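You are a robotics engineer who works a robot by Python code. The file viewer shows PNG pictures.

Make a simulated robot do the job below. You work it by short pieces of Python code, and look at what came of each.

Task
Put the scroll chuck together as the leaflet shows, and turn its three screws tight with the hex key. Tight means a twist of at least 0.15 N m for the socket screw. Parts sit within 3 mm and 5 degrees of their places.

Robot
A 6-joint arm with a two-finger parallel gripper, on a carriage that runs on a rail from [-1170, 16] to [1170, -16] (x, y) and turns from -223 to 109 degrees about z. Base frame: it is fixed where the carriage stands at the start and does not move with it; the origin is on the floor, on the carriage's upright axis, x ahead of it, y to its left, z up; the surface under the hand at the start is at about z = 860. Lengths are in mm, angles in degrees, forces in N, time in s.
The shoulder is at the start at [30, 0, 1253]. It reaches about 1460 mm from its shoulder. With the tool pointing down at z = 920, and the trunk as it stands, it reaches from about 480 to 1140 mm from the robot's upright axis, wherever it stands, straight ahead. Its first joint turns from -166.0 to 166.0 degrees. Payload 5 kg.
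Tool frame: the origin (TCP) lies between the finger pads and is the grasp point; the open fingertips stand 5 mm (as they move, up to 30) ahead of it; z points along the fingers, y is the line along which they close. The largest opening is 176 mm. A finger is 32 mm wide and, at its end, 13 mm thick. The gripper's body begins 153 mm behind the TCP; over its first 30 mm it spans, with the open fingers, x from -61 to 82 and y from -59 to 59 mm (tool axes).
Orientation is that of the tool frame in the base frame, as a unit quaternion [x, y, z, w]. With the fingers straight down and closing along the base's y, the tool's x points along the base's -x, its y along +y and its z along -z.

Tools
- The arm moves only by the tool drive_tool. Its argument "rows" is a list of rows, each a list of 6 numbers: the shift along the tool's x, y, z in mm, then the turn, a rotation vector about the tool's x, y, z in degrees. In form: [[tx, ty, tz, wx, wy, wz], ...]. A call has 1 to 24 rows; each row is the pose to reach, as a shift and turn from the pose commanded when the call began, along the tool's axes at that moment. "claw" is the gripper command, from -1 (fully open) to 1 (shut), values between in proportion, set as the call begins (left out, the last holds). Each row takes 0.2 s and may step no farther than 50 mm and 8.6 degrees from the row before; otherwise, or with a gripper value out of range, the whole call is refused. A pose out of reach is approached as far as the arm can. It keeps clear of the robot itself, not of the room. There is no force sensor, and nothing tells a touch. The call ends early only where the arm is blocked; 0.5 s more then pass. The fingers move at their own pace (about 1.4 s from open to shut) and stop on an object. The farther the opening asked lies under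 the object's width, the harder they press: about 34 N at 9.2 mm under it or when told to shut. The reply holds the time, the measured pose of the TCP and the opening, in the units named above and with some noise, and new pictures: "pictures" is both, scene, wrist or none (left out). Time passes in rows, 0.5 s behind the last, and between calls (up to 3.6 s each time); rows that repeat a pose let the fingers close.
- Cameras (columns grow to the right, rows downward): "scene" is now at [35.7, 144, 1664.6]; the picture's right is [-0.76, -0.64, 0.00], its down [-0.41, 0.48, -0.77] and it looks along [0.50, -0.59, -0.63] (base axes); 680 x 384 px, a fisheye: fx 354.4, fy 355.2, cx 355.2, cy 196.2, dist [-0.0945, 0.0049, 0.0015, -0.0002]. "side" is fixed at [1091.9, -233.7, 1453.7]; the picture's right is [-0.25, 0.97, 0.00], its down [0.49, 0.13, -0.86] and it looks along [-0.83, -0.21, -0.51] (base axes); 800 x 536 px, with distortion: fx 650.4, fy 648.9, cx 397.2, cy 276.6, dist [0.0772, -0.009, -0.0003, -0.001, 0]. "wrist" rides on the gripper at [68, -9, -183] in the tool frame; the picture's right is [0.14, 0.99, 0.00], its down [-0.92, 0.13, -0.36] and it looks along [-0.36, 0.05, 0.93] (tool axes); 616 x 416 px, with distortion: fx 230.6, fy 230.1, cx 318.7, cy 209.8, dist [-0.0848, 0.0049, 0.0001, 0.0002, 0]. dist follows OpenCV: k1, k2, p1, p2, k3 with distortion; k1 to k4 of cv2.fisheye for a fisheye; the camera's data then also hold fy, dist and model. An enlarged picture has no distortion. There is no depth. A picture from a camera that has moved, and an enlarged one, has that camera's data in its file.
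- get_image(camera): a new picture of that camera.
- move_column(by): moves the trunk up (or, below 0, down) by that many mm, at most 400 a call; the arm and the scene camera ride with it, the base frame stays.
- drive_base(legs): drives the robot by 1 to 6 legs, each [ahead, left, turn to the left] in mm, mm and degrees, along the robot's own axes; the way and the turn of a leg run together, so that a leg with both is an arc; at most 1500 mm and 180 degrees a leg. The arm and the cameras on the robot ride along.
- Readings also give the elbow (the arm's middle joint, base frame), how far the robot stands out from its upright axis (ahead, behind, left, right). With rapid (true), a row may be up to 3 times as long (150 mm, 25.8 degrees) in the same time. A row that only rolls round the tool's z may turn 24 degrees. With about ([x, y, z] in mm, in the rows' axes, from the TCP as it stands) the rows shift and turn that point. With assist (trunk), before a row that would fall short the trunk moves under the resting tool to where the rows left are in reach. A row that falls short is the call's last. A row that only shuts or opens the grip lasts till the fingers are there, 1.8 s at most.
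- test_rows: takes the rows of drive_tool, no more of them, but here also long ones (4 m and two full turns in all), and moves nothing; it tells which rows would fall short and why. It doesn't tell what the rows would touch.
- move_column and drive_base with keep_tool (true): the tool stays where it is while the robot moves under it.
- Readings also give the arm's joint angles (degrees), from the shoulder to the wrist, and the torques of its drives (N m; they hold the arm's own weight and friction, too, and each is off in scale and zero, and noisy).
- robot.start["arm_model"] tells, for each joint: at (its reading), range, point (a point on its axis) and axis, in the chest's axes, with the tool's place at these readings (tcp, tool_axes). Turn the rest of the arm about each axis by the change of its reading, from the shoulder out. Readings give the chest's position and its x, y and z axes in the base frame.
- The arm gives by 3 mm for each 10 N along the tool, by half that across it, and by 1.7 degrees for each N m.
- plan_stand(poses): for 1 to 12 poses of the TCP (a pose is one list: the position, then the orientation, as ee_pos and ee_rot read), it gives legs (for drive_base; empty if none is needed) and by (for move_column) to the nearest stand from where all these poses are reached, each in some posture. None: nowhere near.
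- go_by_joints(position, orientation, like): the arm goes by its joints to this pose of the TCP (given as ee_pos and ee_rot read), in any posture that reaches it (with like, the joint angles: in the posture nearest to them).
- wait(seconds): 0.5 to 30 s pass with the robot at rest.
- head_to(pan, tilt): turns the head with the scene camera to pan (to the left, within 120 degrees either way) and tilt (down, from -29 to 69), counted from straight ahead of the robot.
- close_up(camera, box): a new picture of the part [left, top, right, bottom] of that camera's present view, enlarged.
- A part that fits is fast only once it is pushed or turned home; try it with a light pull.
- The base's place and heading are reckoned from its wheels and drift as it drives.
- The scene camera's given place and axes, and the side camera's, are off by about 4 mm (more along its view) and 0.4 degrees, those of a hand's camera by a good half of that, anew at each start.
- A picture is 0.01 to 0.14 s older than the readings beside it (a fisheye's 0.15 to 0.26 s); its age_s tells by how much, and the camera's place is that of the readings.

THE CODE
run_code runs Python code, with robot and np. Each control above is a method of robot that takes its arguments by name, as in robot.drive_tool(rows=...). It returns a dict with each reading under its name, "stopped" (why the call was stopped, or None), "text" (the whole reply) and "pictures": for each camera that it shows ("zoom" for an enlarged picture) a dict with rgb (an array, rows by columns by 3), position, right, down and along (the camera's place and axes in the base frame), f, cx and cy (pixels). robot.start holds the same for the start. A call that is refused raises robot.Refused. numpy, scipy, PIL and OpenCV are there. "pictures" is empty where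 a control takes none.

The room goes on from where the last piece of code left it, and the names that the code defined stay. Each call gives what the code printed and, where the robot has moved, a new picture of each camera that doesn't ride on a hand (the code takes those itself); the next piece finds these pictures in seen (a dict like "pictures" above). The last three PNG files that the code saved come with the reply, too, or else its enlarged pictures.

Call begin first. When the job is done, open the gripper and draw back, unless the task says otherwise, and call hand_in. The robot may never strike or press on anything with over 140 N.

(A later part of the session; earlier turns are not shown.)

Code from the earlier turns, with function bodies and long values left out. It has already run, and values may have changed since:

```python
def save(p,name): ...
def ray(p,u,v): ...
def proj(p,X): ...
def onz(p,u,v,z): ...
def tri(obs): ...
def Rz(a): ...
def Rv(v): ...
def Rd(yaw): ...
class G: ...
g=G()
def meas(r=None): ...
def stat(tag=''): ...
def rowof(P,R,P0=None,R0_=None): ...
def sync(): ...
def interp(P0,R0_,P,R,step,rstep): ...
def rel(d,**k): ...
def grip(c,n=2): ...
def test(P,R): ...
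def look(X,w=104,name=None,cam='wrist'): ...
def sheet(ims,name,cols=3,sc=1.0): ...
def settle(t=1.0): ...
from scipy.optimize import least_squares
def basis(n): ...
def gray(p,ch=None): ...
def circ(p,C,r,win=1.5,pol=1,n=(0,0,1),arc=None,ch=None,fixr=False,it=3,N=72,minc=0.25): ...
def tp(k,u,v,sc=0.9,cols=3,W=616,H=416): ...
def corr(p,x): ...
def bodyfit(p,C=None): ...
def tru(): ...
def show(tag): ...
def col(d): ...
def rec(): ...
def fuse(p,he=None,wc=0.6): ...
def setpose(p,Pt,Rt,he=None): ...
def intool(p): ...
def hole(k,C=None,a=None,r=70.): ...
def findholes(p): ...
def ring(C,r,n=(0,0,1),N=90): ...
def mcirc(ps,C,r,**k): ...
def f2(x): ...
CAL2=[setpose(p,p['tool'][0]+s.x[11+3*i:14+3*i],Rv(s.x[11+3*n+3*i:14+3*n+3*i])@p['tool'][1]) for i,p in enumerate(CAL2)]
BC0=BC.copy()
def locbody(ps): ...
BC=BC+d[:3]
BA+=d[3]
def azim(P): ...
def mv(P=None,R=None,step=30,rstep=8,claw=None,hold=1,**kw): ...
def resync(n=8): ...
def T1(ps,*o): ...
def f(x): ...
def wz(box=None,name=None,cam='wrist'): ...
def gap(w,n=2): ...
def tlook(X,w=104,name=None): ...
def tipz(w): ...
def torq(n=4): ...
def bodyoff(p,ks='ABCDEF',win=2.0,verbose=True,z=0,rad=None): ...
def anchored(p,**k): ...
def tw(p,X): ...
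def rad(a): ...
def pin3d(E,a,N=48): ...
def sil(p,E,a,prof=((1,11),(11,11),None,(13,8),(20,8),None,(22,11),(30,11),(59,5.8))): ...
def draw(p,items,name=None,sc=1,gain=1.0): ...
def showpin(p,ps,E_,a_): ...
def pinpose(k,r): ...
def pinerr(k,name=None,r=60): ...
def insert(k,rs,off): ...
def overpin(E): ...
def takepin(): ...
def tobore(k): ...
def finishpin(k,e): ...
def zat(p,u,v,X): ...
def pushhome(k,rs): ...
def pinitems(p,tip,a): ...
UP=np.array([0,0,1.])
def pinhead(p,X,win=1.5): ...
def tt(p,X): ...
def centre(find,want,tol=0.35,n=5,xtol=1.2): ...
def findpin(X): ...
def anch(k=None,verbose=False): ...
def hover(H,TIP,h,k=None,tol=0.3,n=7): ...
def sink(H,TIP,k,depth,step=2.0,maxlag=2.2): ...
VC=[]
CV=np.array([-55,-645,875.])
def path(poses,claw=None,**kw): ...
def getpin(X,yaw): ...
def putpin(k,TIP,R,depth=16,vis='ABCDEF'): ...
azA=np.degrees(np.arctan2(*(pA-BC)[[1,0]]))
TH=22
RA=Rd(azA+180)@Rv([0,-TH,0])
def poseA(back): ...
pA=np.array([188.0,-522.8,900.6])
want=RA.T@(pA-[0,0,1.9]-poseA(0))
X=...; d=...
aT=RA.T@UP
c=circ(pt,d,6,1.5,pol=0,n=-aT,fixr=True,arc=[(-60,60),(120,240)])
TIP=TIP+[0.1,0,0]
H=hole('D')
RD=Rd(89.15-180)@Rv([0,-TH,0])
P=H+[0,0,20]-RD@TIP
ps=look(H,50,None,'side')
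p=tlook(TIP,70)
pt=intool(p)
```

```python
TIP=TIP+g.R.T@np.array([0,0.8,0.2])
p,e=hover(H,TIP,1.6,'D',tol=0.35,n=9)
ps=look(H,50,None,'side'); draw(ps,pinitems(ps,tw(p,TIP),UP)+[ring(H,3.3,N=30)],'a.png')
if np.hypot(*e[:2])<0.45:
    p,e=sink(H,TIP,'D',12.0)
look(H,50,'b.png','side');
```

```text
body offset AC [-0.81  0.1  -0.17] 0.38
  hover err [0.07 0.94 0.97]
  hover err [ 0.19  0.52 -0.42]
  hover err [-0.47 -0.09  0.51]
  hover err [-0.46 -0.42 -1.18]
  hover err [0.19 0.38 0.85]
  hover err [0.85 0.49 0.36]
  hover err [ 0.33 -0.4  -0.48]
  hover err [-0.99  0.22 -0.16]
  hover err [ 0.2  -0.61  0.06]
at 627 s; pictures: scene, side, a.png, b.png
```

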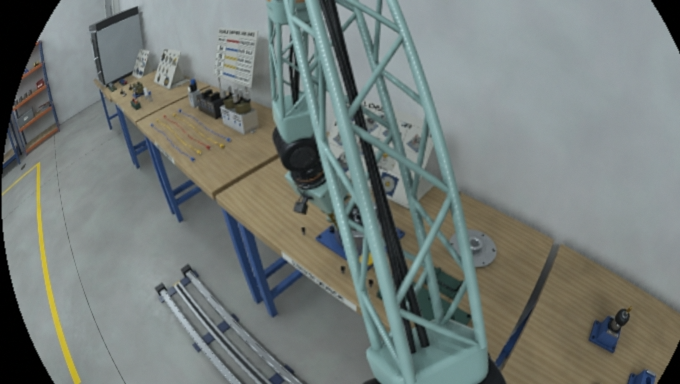

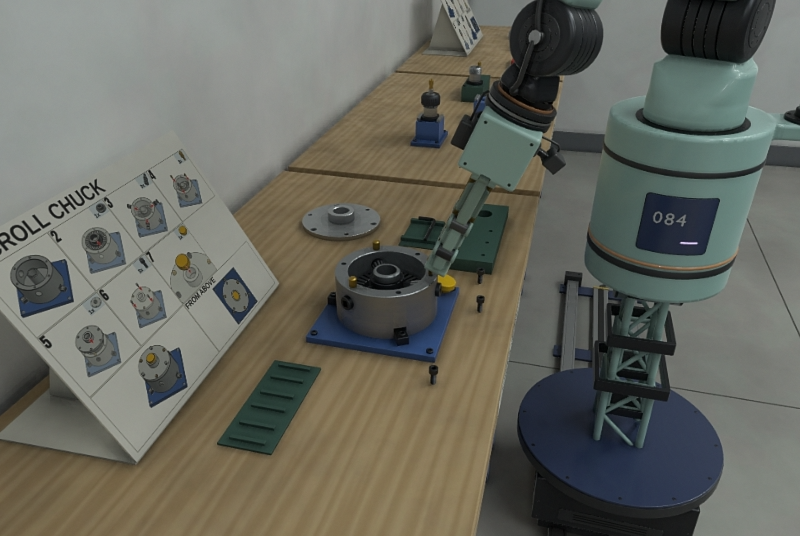

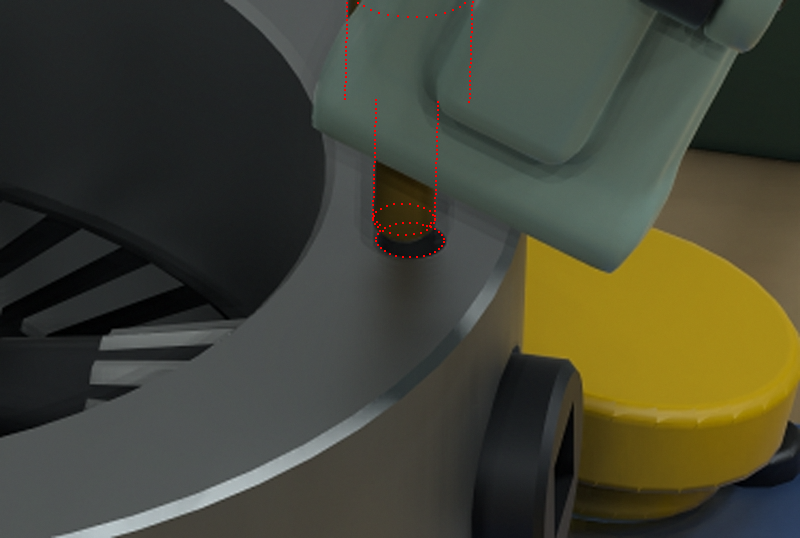

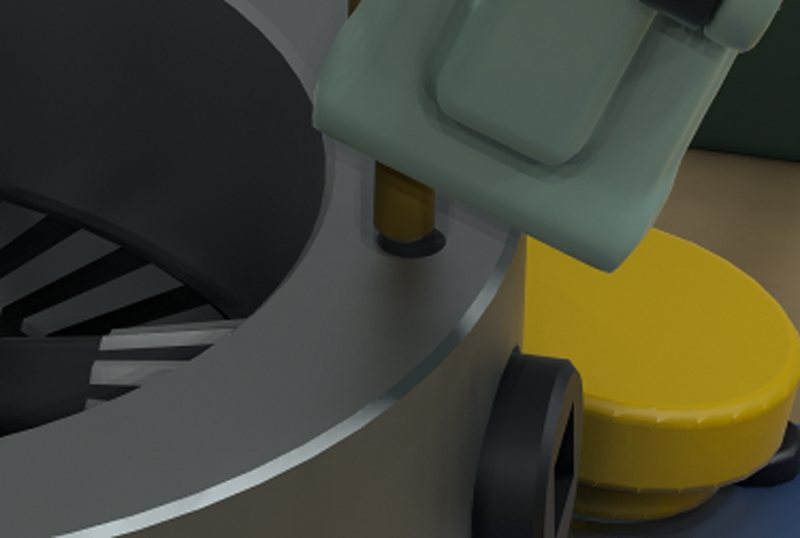

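```python
def hover(H,TIP,h,k=None,tol=0.35,n=14,an=None):
    an=an or (lambda i:anch(k,i==0))
    for i in range(n):
        p=an(i); e=tw(p,TIP)-H-[0,0,h]; print('  hover err',e)
        if np.hypot(*e[:2])<tol and abs(e[2])<1.0: break
        if i==n-1: break
        T=g.P-e*(0.9 if np.linalg.norm(e)>1.5 else max(0.25,0.7/(1+0.5*i)))
        path([(T+[1.5,1.5,3],g.R)]*2+[(T,g.R)]*2)
    return p,e
p,e=hover(H,TIP,1.6,'D',tol=0.38)
if np.hypot(*e[:2])<0.45:
    p,e=sink(H,TIP,'D',12.0)
look(H,50,'b.png','side');
```

```text
body offset AC [-0.83  0.33  0.27] 0.31
  hover err [ 0.2  -0.61  0.07]
  hover err [ 0.67  0.24 -0.02]
  hover err [ 0.79  0.21 -0.14]
  hover err [0.03 0.27 0.37]
  want -0.0 tip [0.13 0.36 0.3 ] [1.52, -45.58, 2.54, -6.11, -0.2, 0.35, -0.25]
  want -2.0 tip [ 0.17  0.16 -1.34] [0.26, -46.13, 1.99, -6.48, -0.24, 0.35, -0.25]
  want -4.0 tip [ 0.22 -0.58 -4.25] [1.33, -46.66, 1.08, -7.16, -0.13, 0.32, -0.37]
  want -6.0 tip [-0.4  -1.46 -6.47] [2.28, -46.68, 1.53, -5.71, -0.1, 0.26, -0.22]
  want -8.0 tip [-0.14 -1.49 -8.36] [2.84, -46.85, 2.11, -5.5, -0.37, 0.29, -0.14]
  want -10.0 tip [ -0.36  -1.76 -10.62] [1.36, -48.01, 0.89, -5.47, 0.01, 0.46, -0.28]
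  want -12.0 tip [ -0.3   -0.78 -12.25] [1.67, -46.59, 2.68, -5.72, -0.17, 0.41, -0.04]
at 635 s; pictures: scene, side, b.png
```

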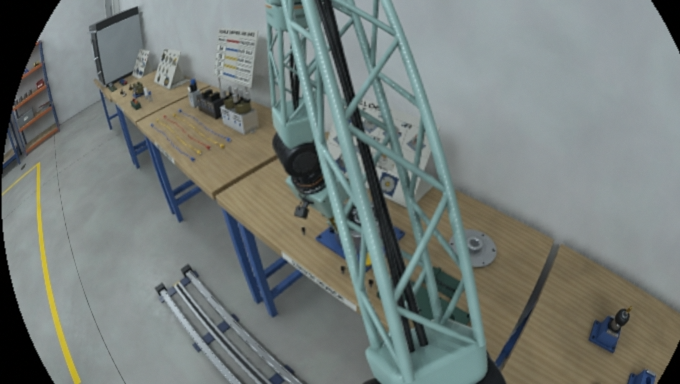

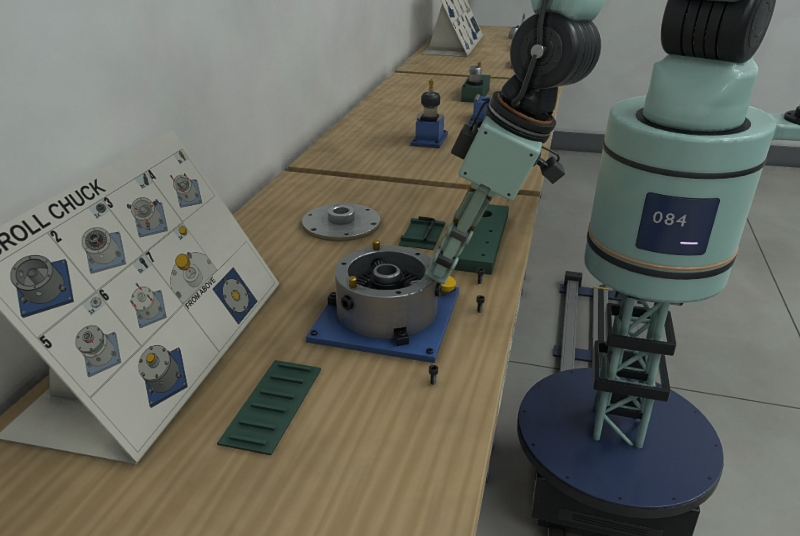

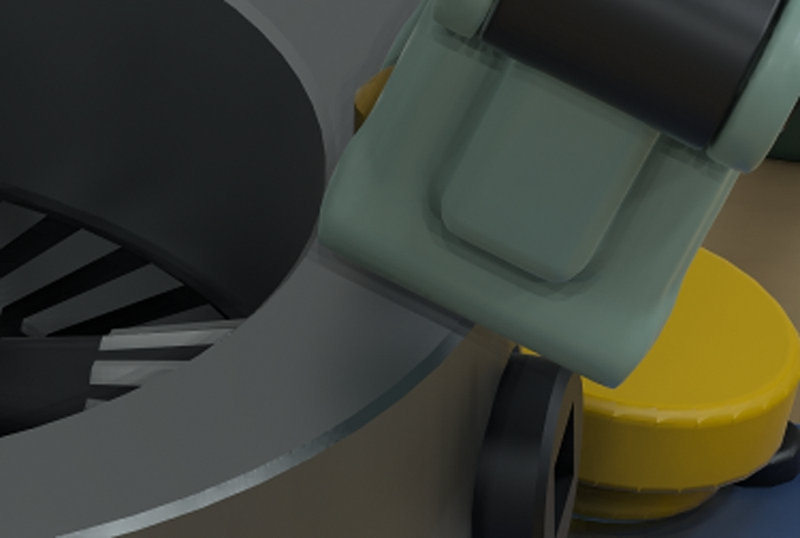

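```python
gap(19,3); rel(-g.R[:,2]*15+[0,0,5],step=5); rel([0,0,55],step=12); mv(R=Rd(-91),rstep=4); gap(130); mv([BC[0],BC[1],1040]); settle()
ps=look(H,45,None,'side'); draw(ps,pinitems(ps,H-[0,0,14],UP),'b.png'); p=anch(None,True); save(p,'a.png'); look(BC,150,'c.png','side');
```

```text
body offset ACE [ 0.08 -0.94 -0.24] 0.25
at 645 s; pictures: scene, side, b.png, a.png, c.png
```

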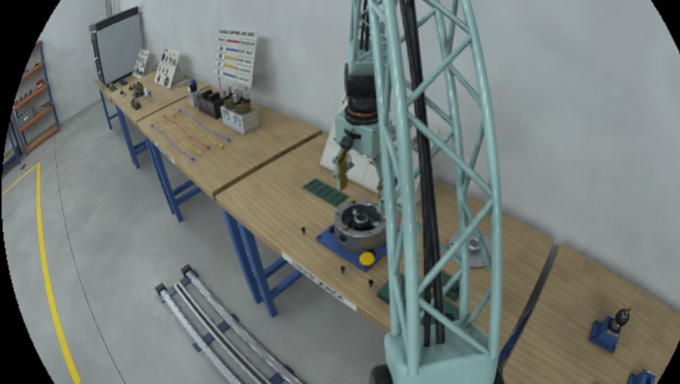

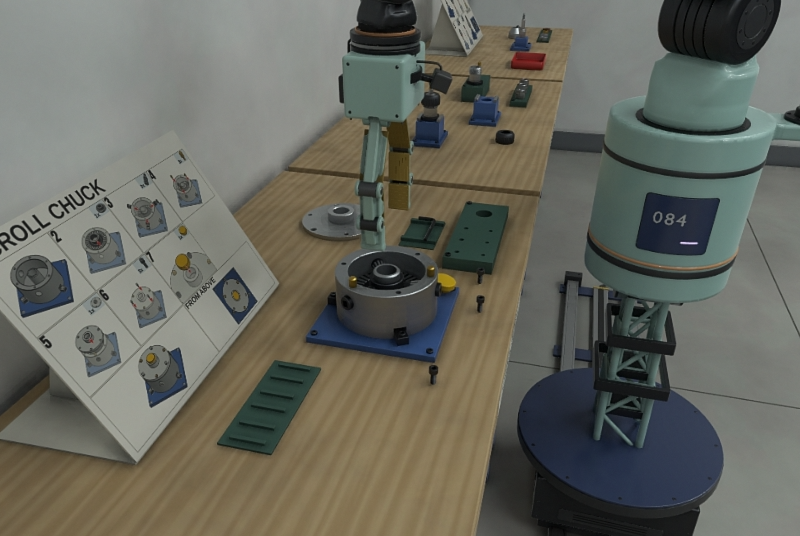

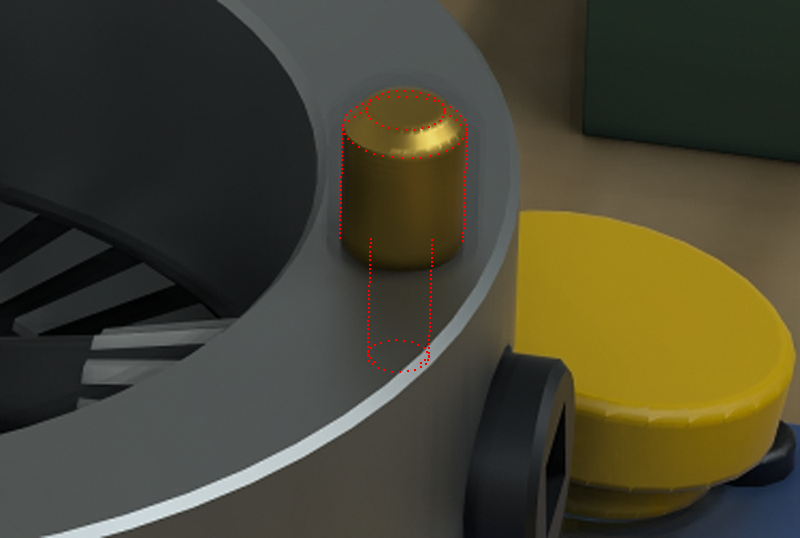

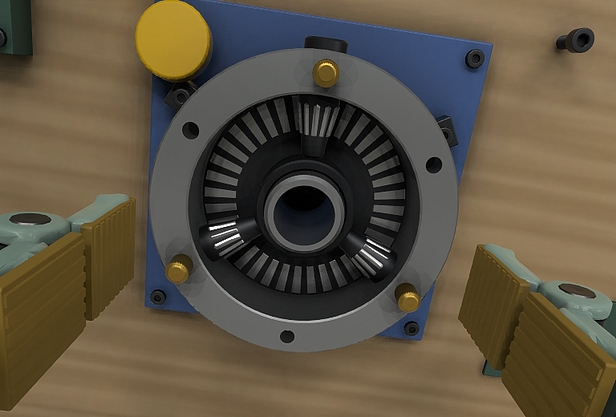

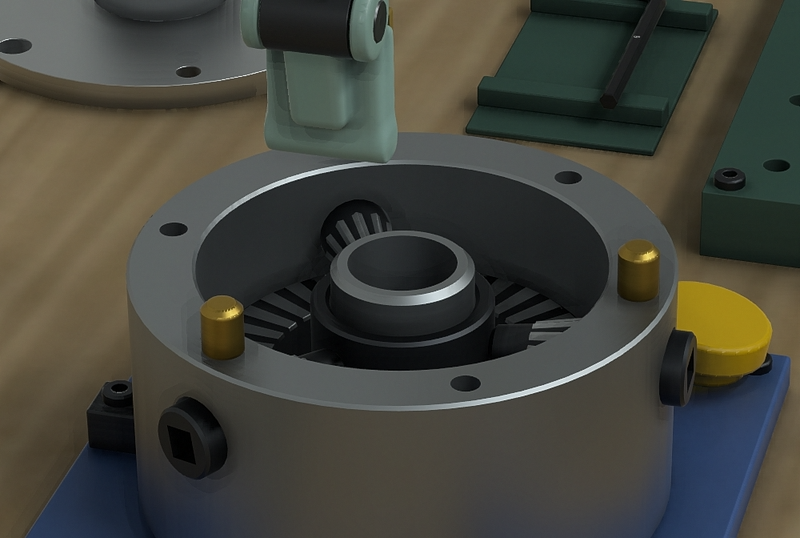

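```python
pcv=look(CV,110,'b.png','side')
pairs={'L1':((307,73),(432,239)),'S1':((419,147),(346,326)),'L2':((407,273),(229,304)),'S2':((300,326),(182,188)),'L3':((195,267),(266,85)),'S3':((190,141),(400,115))}
CH={}
for k,(a_,b_) in pairs.items():
    X,e=tri([(VC[0],*a_),(VC[1],*b_)]); C,r_,e=mcirc(VC,X,6.6 if k[0]=='L' else 4.7,win=1.2,pol=1); CH[k]=C; print(k,C,r_,e)
CC=np.mean(list(CH.values()),0); print(CC,{k:(round(np.linalg.norm((v-CC)[:2]),2),round(np.degrees(np.arctan2(*(v-CC)[[1,0]])),2)) for k,v in CH.items()})
print('bore',mcirc(VC,CC+[0,0,18],16,win=2,pol=1)); print('hub',mcirc(VC,CC+[0,0,18],26,win=2.5,pol=-1,it=3))
for k in CH:
    c=circ(pcv,CH[k],6.6 if k[0]=='L' else 4.7,3,pol=1,fixr=True); print(k,zat(pcv,*proj(pcv,c[0])[0],CH[k]),c[2:])
draw(pcv,[ring(np.r_[CC[:2],860],80),ring(np.r_[CC[:2],870],80),ring(np.r_[CC[:2],890],26),ring(np.r_[CC[:2],870],26)],'b.png');
```

```text
L1 [ -50.29 -573.1   870.03] 6.5 [0.06 0.06]
S1 [   8.1  -611.85  869.69] 4.66 [0.01 0.01]
L2 [   3.53 -681.78  869.86] 6.5 [0.01 0.01]
S2 [ -59.29 -712.71  870.34] 4.6 [0.06 0.06]
L3 [-117.53 -673.98  870.24] 6.44 [0.1 0.1]
S3 [-113.   -604.12  870.44] 4.64 [0.11 0.11]
[ -54.75 -642.92  870.1 ] {'L1': (np.float64(69.97), np.float64(86.35)), 'S1': (np.float64(70.11), np.float64(26.31)), 'L2': (np.float64(70.05), np.float64(-33.7)), 'S2': (np.float64(69.93), np.float64(-93.73)), 'L3': (np.float64(70.04), np.float64(-153.68)), 'S3': (np.float64(70.0), np.float64(146.33))}
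bore (array([ -54.79, -643.07,  889.08]), np.float64(16.42), array([0.06, 0.06]))
hub (array([ -54.79, -643.14,  888.32]), np.float64(26.9), array([0.09, 0.09]))
L1 [ -50.48 -572.45  870.04] (0.35243672449150676, 0.1388888888888889)
S1 [   8.07 -611.76  869.45] (0.07480146394108278, 0.6944444444444444)
L2 [   3.49 -681.69  869.41] (0.04295519243833246, 0.75)
S2 [ -59.27 -712.74  869.39] (0.03730878838042839, 0.7777777777777778)
L3 [-117.6  -673.78  869.01] (0.14982005814791055, 0.3611111111111111)
S3 [-112.95 -604.28  870.86] (0.28194207734063514, 0.4027777777777778)
at 645 s; pictures: b.png
```

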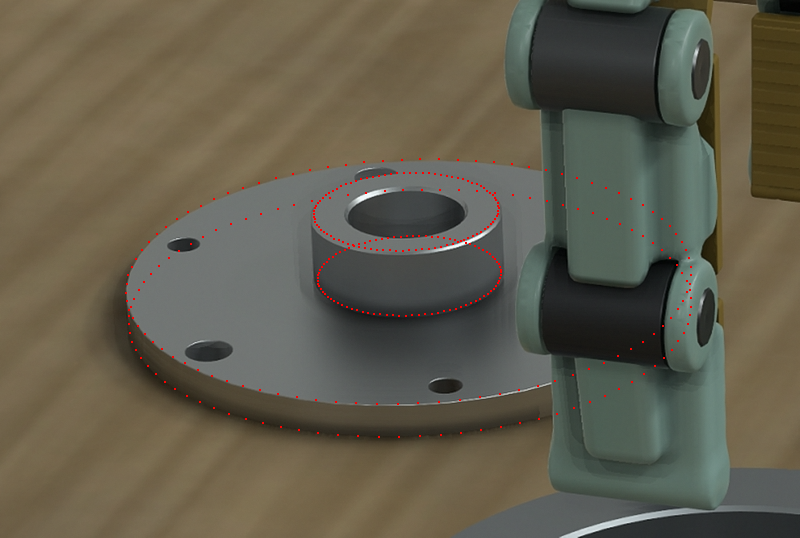

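```python
CAL3=[setpose(p,p['tool'][0]+BC-BC0,p['tool'][1]) for p in CAL2]
PS={}
for nme,a_ in dict(a=45,b=-45,c=-135).items():
    X0=BC+Rz(BA)@np.array([np.sign(rad(a_)[0])*90,np.sign(rad(a_)[1])*90,0]); X0[2]=876
    obs=[]
    for p in CAL3:
        c=circ(p,X0,2.6,2.2,pol=1,N=36,it=4)
        if c[3]>0.7 and 2<c[1]<3.3: obs.append((p,*proj(p,c[0])[0],c[1]))
    if len(obs)>=2:
        X,e=tri([o[:3] for o in obs]); print(nme,Rz(-BA)@(X-BC),e,np.mean([o[3] for o in obs])); PS[nme]=X
    else: print(nme,len(obs))
CC=np.array([-54.8,-643.0,870.]); gap(76); Rg=Rd(-45)
mv([CC[0],CC[1],1030],Rg); mv([CC[0],CC[1],935],step=12); settle(); stat()
def coverfit(p,C,ang,win=2.5):
    hs=[]
    for j in range(6):
        r0=6.5 if j%2==0 else 4.63; o=70*rad(ang+60*j)
        h=circ(p,C+o,r0,win,pol=1,N=40)
        if h[3]>0.6 and abs(h[1]-r0)<0.35: hs.append((j,proj(p,h[0])[0]))
    def ff(x): return np.r_[np.concatenate([(proj(p,C+x[:3]+70*rad(ang+x[3]+60*j))[0]-uv)/0.2 for j,uv in hs]),x[2]/2]
    s=least_squares(ff,np.zeros(4)); print('cover',[j for j,_ in hs],C+s.x[:3],round(ang+s.x[3],2),s.fun.std().round(2)); return C+s.x[:3],ang+s.x[3]
p=look(CC,270); C,an=coverfit(p,CC,86.3); draw(p,[ring(C,80)],'a.png');
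```

```text
a [ 89.98  90.23 -72.57] [0.07 0.05 0.1  0.03 0.04 0.04 0.04] 2.614537970446533
b [ 90.07 -89.8  -72.34] [0.06 0.14 0.15 0.06 0.03 0.1  0.01 0.06] 2.4780232863692553
c [-89.91 -89.97 -72.26] [0.03 0.01 0.06 0.09 0.06 0.07 0.09 0.07] 2.449667340316786
 P [ -55.8 -643.6  934.1] err [-1.  -0.6 -0.9] rerr [ 0.06 -0.15  0.08] gap 76.0 q [75.0, 42.6, 0.0, 118.4, 0.2, 19.0, -30.5] stop None
cover [0, 1, 2, 4] [ -54.71 -642.48  870.15] 86.37 0.35
at 652 s; pictures: scene, side, a.png
```

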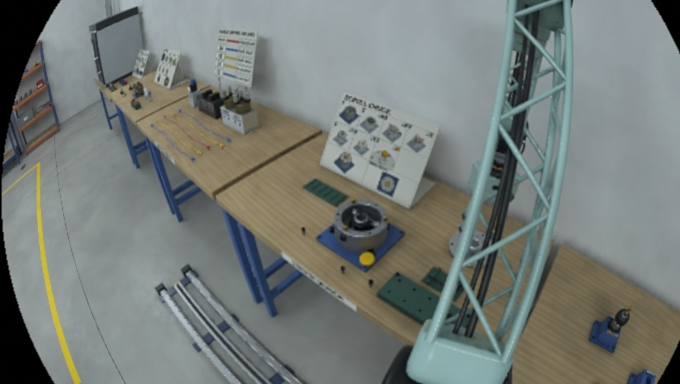

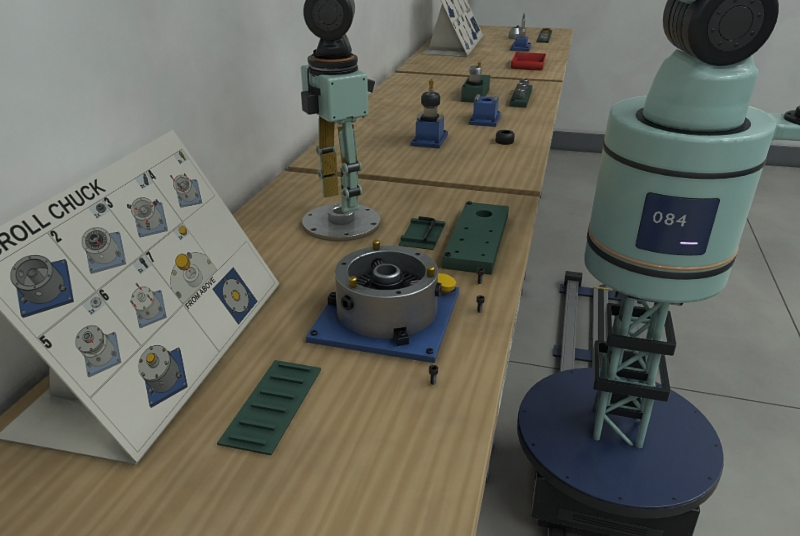

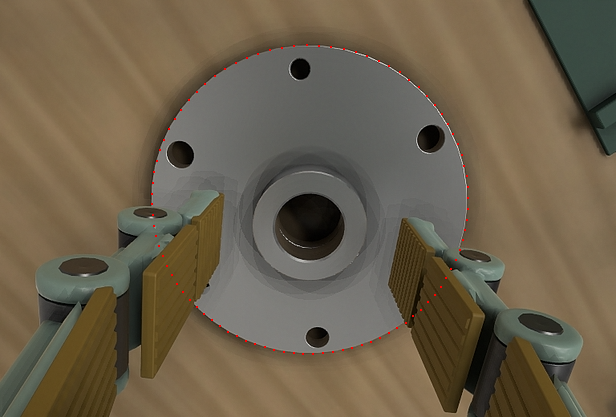

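```python
mv([C[0],C[1],903],step=8,hold=2); settle(0.5); stat(); print(torq(2))
gap(62); gap(56.5); grip(1); stat('closed'); rel([0,0,8],step=3); rel([0,0,50],step=10); settle(); stat(); print(torq(2))
p=tlook([0,0,33],290); C,an=coverfit(p,tw(p,[0,0,33.3]),86.35); HC=tt(p,C); aC=p['tool'][1].T@rad(an); print(HC,aC)
draw(p,[ring(C,80)],'a.png'); ps=look(C,120,None,'side'); draw(ps,[ring(C,80),ring(C-[0,0,10],80)],'b.png');
```

```text
P [ -54.7 -643.4  903.9] err [ 0.  -0.9  0.9] rerr [ 0.06 -0.15  0.08] gap 76.0 q [75.0, 45.4, 0.0, 118.6, 0.3, 16.1, -30.6] stop None
[  0.99 -55.48   2.72  -8.16  -0.    -1.01  -0.3 ]
closed P [ -54.8 -643.5  904. ] err [-0.1 -1.   1. ] rerr [ 0.06 -0.15  0.08] gap 53.8 q [75.0, 45.3, 0.0, 118.5, 0.4, 16.1, -30.7] stop None
 P [ -54.6 -644.6  959.7] err [ 0.1 -2.1 -1.3] rerr [ 0.06 -0.15 -0.03] gap 53.8 q [75.1, 40.5, 0.0, 118.3, 0.1, 21.2, -30.5] stop None
[  1.02 -64.24   1.96 -12.89   0.04  -0.98  -0.28]
cover [0, 1, 2, 4] [ -54.3  -644.49  927.27] 86.05 0.53
[ 0.23  0.1  32.68] [0.66 0.75 0.  ]
at 662 s; pictures: scene, side, a.png, b.png
```

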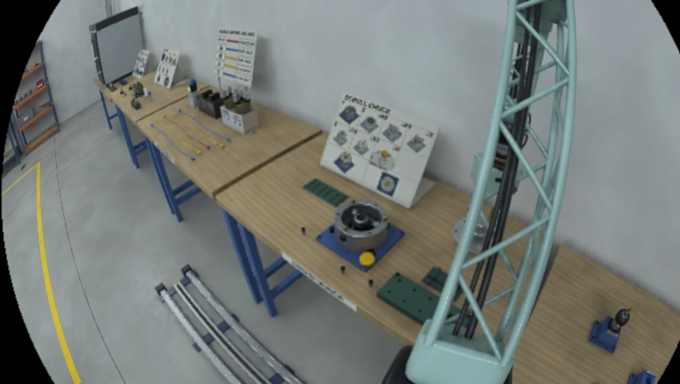

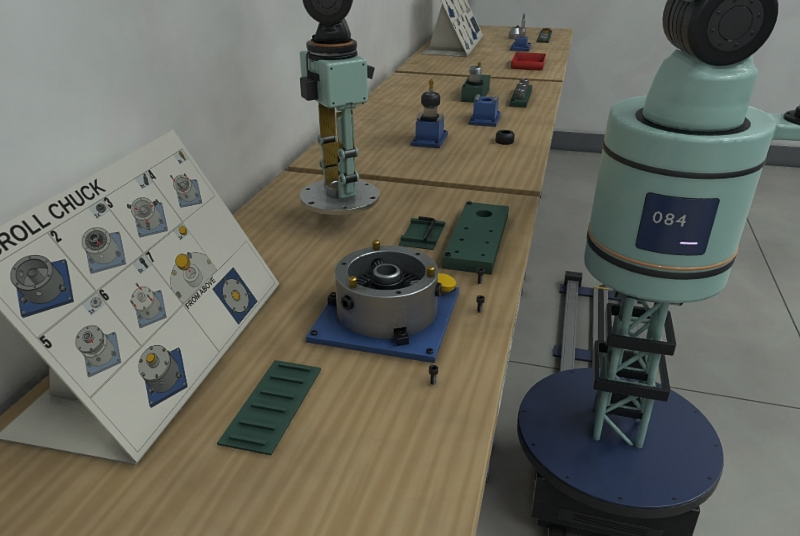

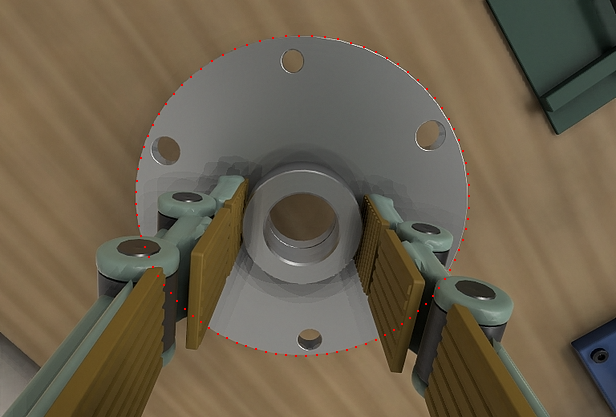

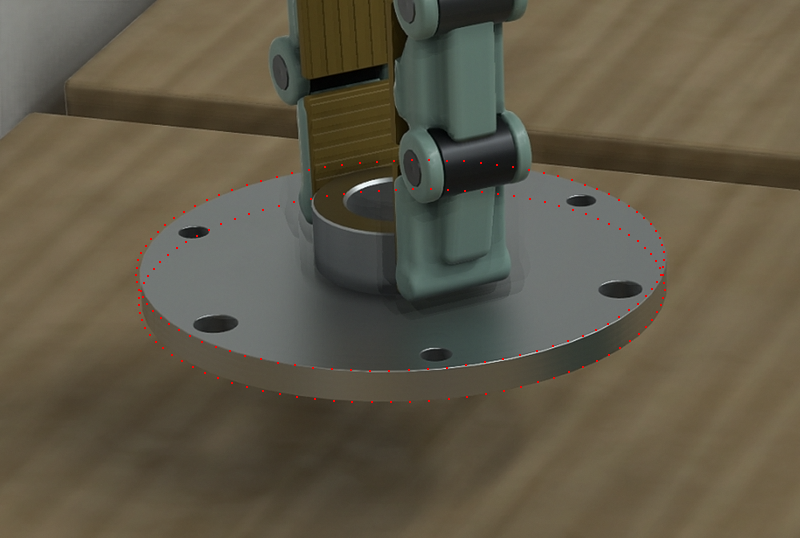

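```python
PS={k:BC+Rz(BA)@np.array([sx*90,sy*90,-72.3]) for k,(sx,sy) in dict(a=(1,1),b=(1,-1),c=(-1,-1)).items()}
def plateanch(verbose=False):
    obs=[]
    for k in 'ac':
        p=look(PS[k],60); c=circ(p,PS[k],2.5,1.8,pol=1,N=36,it=4)
        if c[3]>0.6 and 2<c[1]<3.1: obs.append((p,PS[k],proj(p,c[0])[0]))
    if not obs: raise RuntimeError('no screws seen')
    def ff(x): return np.r_[np.concatenate([(proj(p,X+Rz(x[3])@(X-BC)-(X-BC)+x[:3])[0]-uv)/0.5 for p,X,uv in obs]),x[2]/0.7,x[3]/0.1]
    s=least_squares(ff,np.zeros(4)); p=obs[0][0]
    if verbose: print('plate',len(obs),s.x)
    Rm=Rz(-s.x[3]); return setpose(p,BC+Rm@(p['tool'][0]-s.x[:3]-BC),Rm@p['tool'][1])
R=Rd(-45+(90+BA-86.1))
mv([g.P[0],g.P[1],1045],step=15); T=BC+[0,0,10]
mv(np.r_[(T-R@HC)[:2],1045],R,step=20); mv(T+[0,0,20]-R@HC,step=8,hold=2); settle()
p,e=hover(T,HC,18,tol=0.5,an=lambda i:plateanch(True))
aw=p['tool'][1]@aC; print('angle',np.degrees(np.arctan2(aw[1],aw[0]))-90-BA)
look(BC,290,'a.png'); look(BC+[0,0,15],150,'b.png','side');
```

```text
plate 2 [-0.46  0.42 -0.01  0.02]
  hover err [ 1.18 -0.81  1.89]
plate 2 [-0.6  -0.07 -0.21  0.07]
  hover err [-0.3   0.49  0.56]
plate 2 [-0.61  0.08  0.44  0.13]
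  hover err [ 0.02  0.09 -0.57]
angle -0.1266494776840218
at 673 s; pictures: scene, side, a.png, b.png
```

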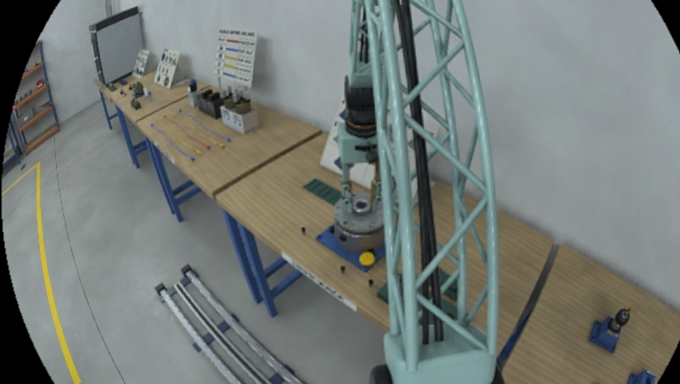

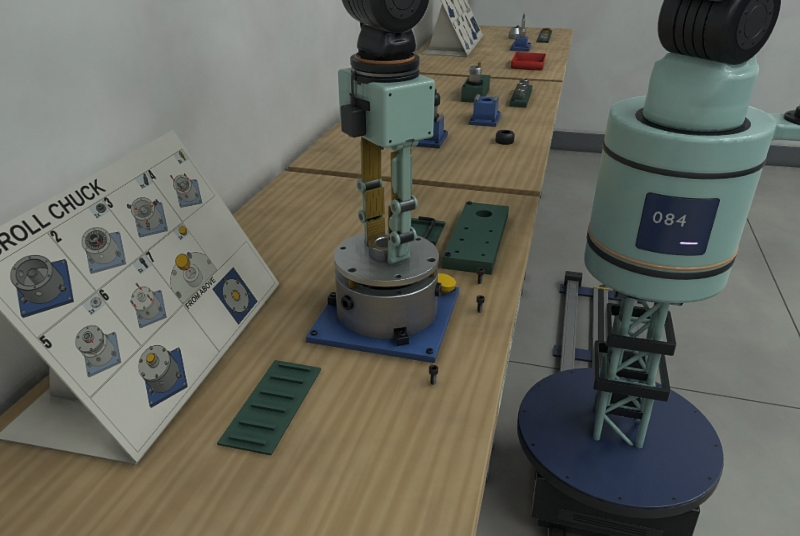

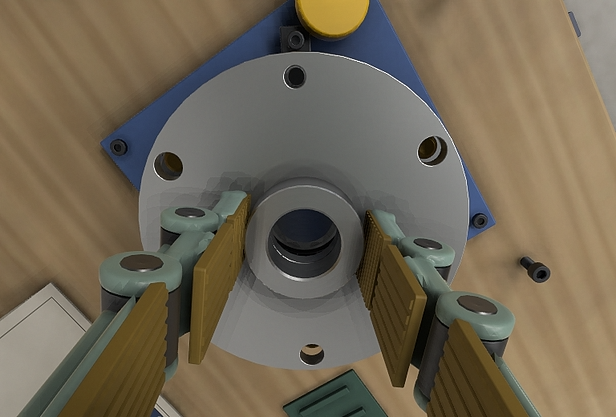

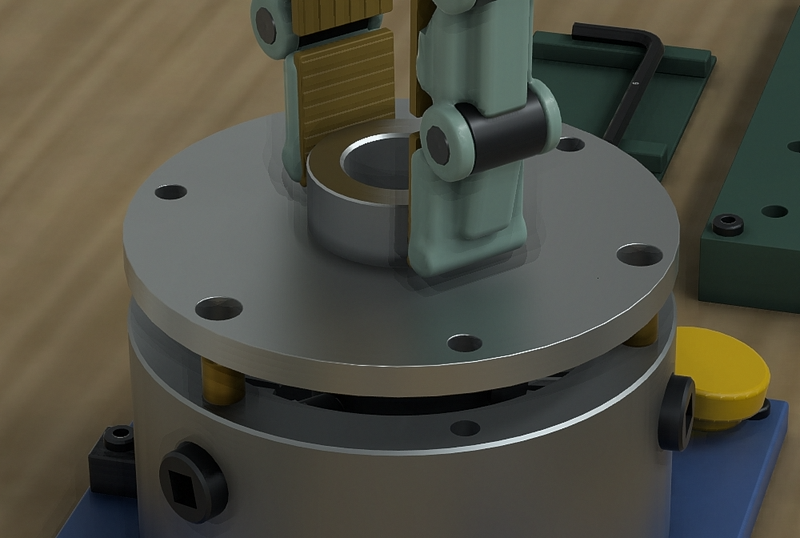

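```python
c0=g.P[2]; z0=18+e[2]
for dz in (-2,-2,-2,-3,-3,-3,-2,-2,-1.5):
    rel([0,0,dz],hold=2); p=plateanch(); e=tw(p,HC)-T; want=z0+g.P[2]-c0
    print('want %.1f'%want,e,g.r['joint torques'])
    if e[2]-want>2.6: break
look(BC,290,'a.png'); look(BC+[0,0,15],150,'b.png','side');
```

```text
want 15.4 [ 0.18 -0.15 15.1 ] [1.92, -61.92, 1.99, -13.72, -0.05, -0.72, -0.34]
want 13.4 [ 0.37 -0.14 14.14] [-0.41, -62.29, 2.78, -14.24, -0.05, -1.06, -0.08]
want 11.4 [ 0.06  0.33 11.89] [1.55, -63.1, 1.65, -14.07, -0.01, -0.93, -0.1]
want 8.4 [0.42 0.26 8.86] [1.21, -63.03, 1.79, -14.54, -0.2, -1.03, -0.01]
want 5.4 [-0.26  0.91  6.06] [1.47, -62.22, 1.64, -14.84, -0.12, -1.01, -0.23]
want 2.4 [0.07 0.71 3.11] [1.94, -63.06, 1.7, -13.41, -0.02, -0.67, -0.38]
want 0.4 [0.44 0.37 0.72] [0.88, -61.81, 0.92, -14.13, 0.01, -0.96, -0.04]
want -1.6 [0.36 0.15 0.01] [1.44, -59.79, 1.77, -12.09, 0.57, -0.98, -0.67]
want -3.1 [0.3  0.16 0.22] [0.88, -57.87, 0.63, -13.38, -0.48, -1.19, 0.11]
at 679 s; pictures: scene, side, a.png, b.png
```

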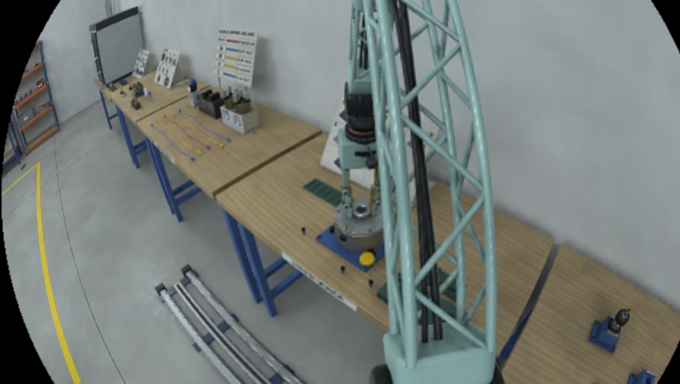

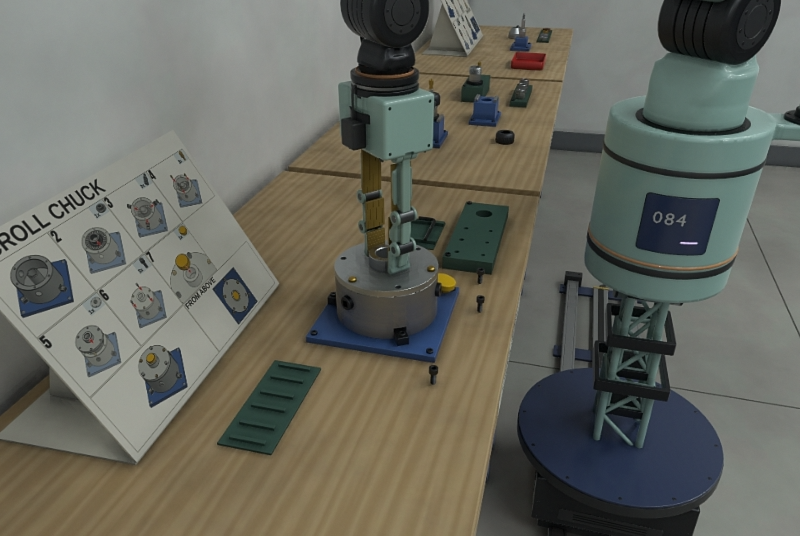

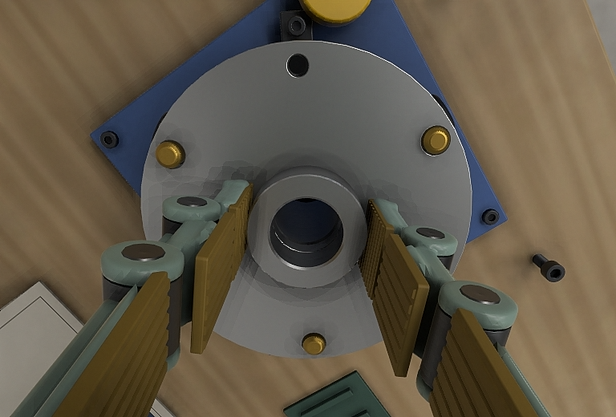

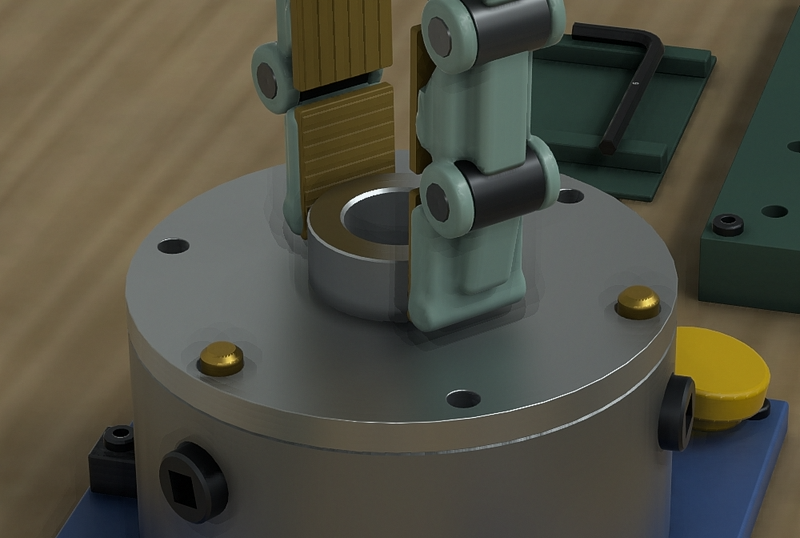

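```python
rel([0,0,2.5]); gap(64,3); rel([0,0,45],step=10); gap(130); settle()
pa=plateanch(True); p=setpose(look(BC,250),*pa['tool'])
for k in 'ACE':
    c=circ(p,hole(k)+[0,0,10],4.63,1.2,pol=1,N=40); print(k,c[0]-hole(k),c[1:])
print('bore',circ(p,BC+[0,0,29],16.4,1.5,pol=1)[0]-BC)
save(p,'a.png')
gap(60)
SCR=[np.array([401.,-360,888]),np.array([187.,-322,888]),np.array([107.,-335,888])]
mv([300,-400,1040]);
pss=[look(X-[0,0,12],45,None,'side') for X in SCR]; sheet(pss,'b.png',3,0.8)
mv([SCR[0][0],SCR[0][1],960],Rd(-40)); settle(); p=look(SCR[0],60); draw(p,[],'c.png',2,1.8);
```

```text
plate 2 [-0.47  0.5   0.34  0.01]
A [-0.18  0.03 10.  ] (np.float64(4.643885217441949), 0.040663867353504024, 1.0)
C [ 0.7  0.4 10. ] (np.float64(4.6099876830785025), 0.020784818338978717, 1.0)
E [ 0.59 -0.42 10.  ] (np.float64(4.661762963843237), 0.03857656037874868, 1.0)
bore [ 0.38 -0.12 29.  ]
at 690 s; pictures: scene, side, a.png, b.png, c.png
```

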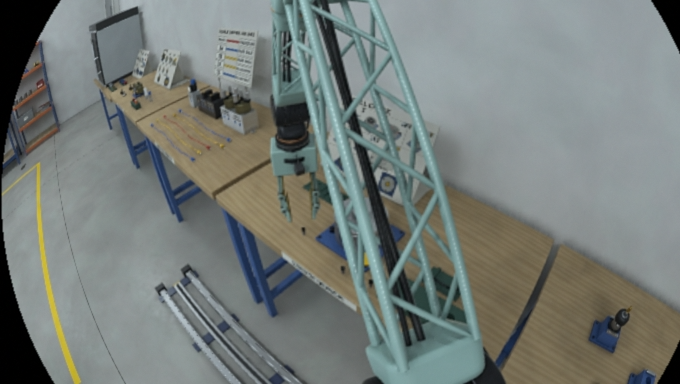

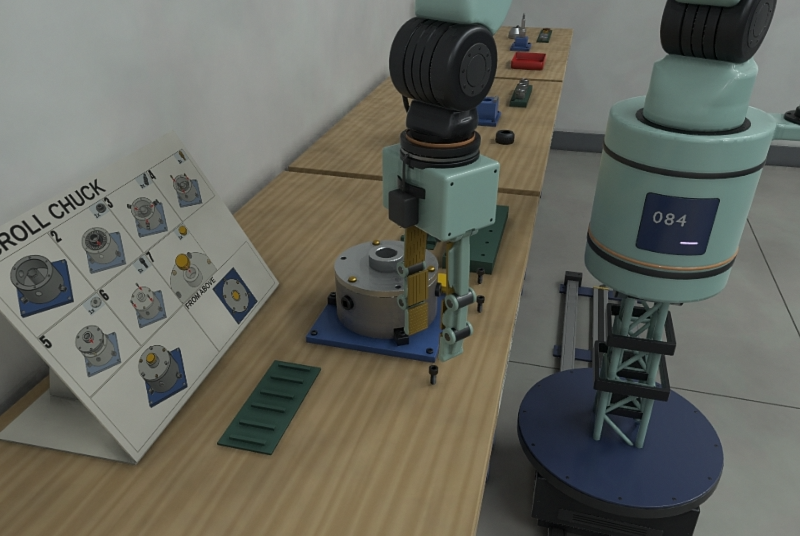

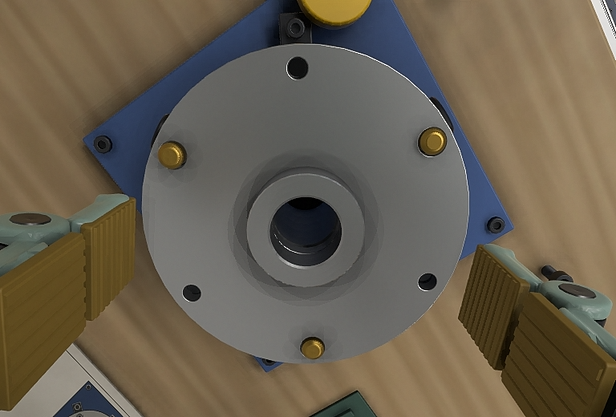

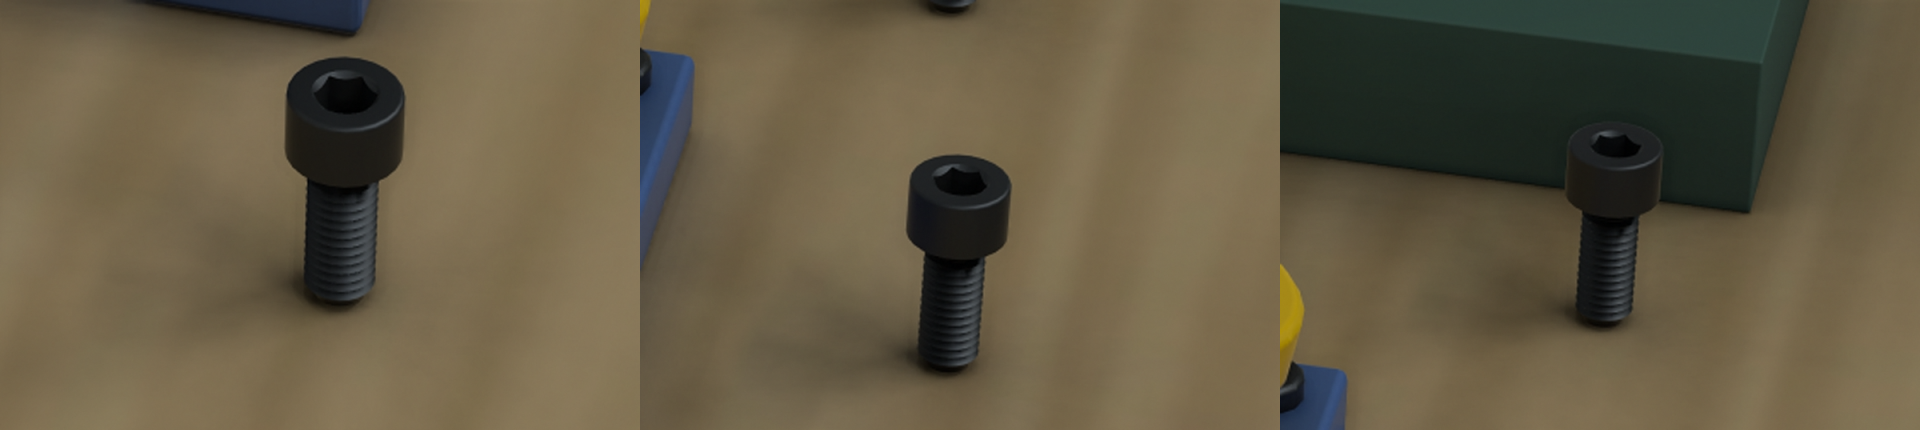

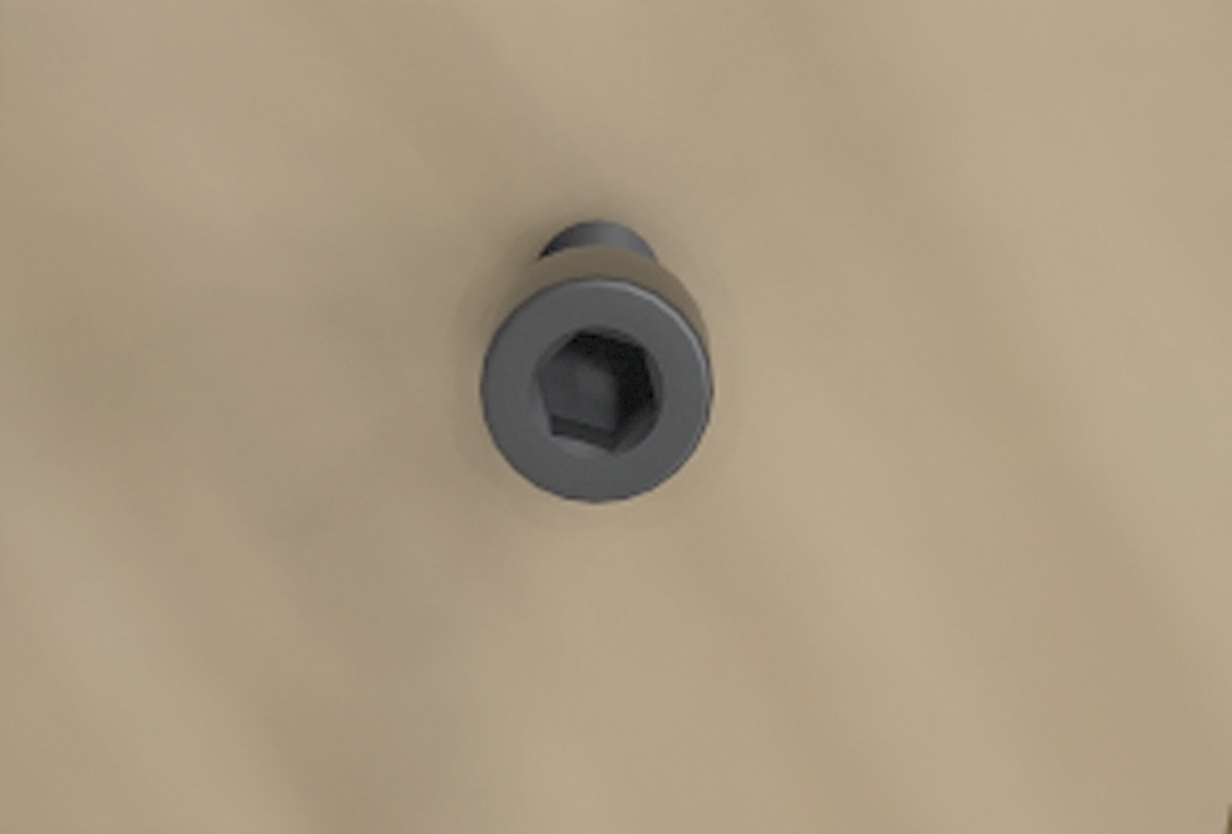

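```python
def screwhead(p,X,win=2.0,ch=None,arc=None):
    return circ(p,X,6.5,win,pol=1,ch=ch,fixr=True,arc=arc)
c=circ(p,SCR[0],6.5,3,pol=1,ch=[1,0,-1],it=4); print(c)
X,e=tri([(p,*proj(p,c[0])[0]),(pss[0],345/0.8,93/0.8)]); print('top',X,e)
print('head bottom',zat(pss[0],344/0.8,148/0.8,X),'tip',zat(pss[0],340/0.8,288/0.8,X))
for i,(u,v) in ((1,(960-640,181)),(2,(1614-1280,145))):
    SCR[i]=onz(pss[i],u/0.8,v/0.8,888); print(SCR[i])
SCR[0]=np.r_[c[0][:2],888]
SCRP=((0,3.1),(1,4),(20,4),None,(20,6.5),(28,6.5))
def scritems(p,tip,a=UP):
    tip=np.array(tip,float);a=np.array(a,float)
    return [sil(p,tip,a,SCRP),ring(tip+a*28,6.5,a,40),ring(tip+a*28,3.7,a,24),ring(tip+a*1,4,a,24)]
def findscrew(X):
    def f():
        p=look(X,70); c=circ(p,X,6.5,2.5,pol=1,ch=[1,0,-1],fixr=True,it=4)
        if c[3]<0.5: save(p,'a.png'); raise RuntimeError('screw not seen %s'%(c,))
        return p,c[0]
    return f
gap(30); mv([SCR[0][0],SCR[0][1],930],step=10); settle(0.5); p,X=findscrew(SCR[0])(); print(X)
draw(p,scritems(p,X-[0,0,28]),'a.png',2,1.5); ps=look(X,50,None,'side'); draw(ps,scritems(ps,X-[0,0,28]),'b.png',1,1.5);
```

```text
(array([ 397.94, -358.05,  888.  ]), np.float64(6.464406521022882), 0.021599651719455437, 1.0)
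top [ 398.28 -358.53  886.55] [0.27 0.27]
head bottom [ 398.31 -358.69  878.91] tip [ 398.3  -358.6   858.97]
[ 204.93 -320.41  888.  ]
[ 115.27 -332.54  888.  ]
[ 399.4  -358.76  888.  ]
at 693 s; pictures: scene, side, a.png, b.png
```

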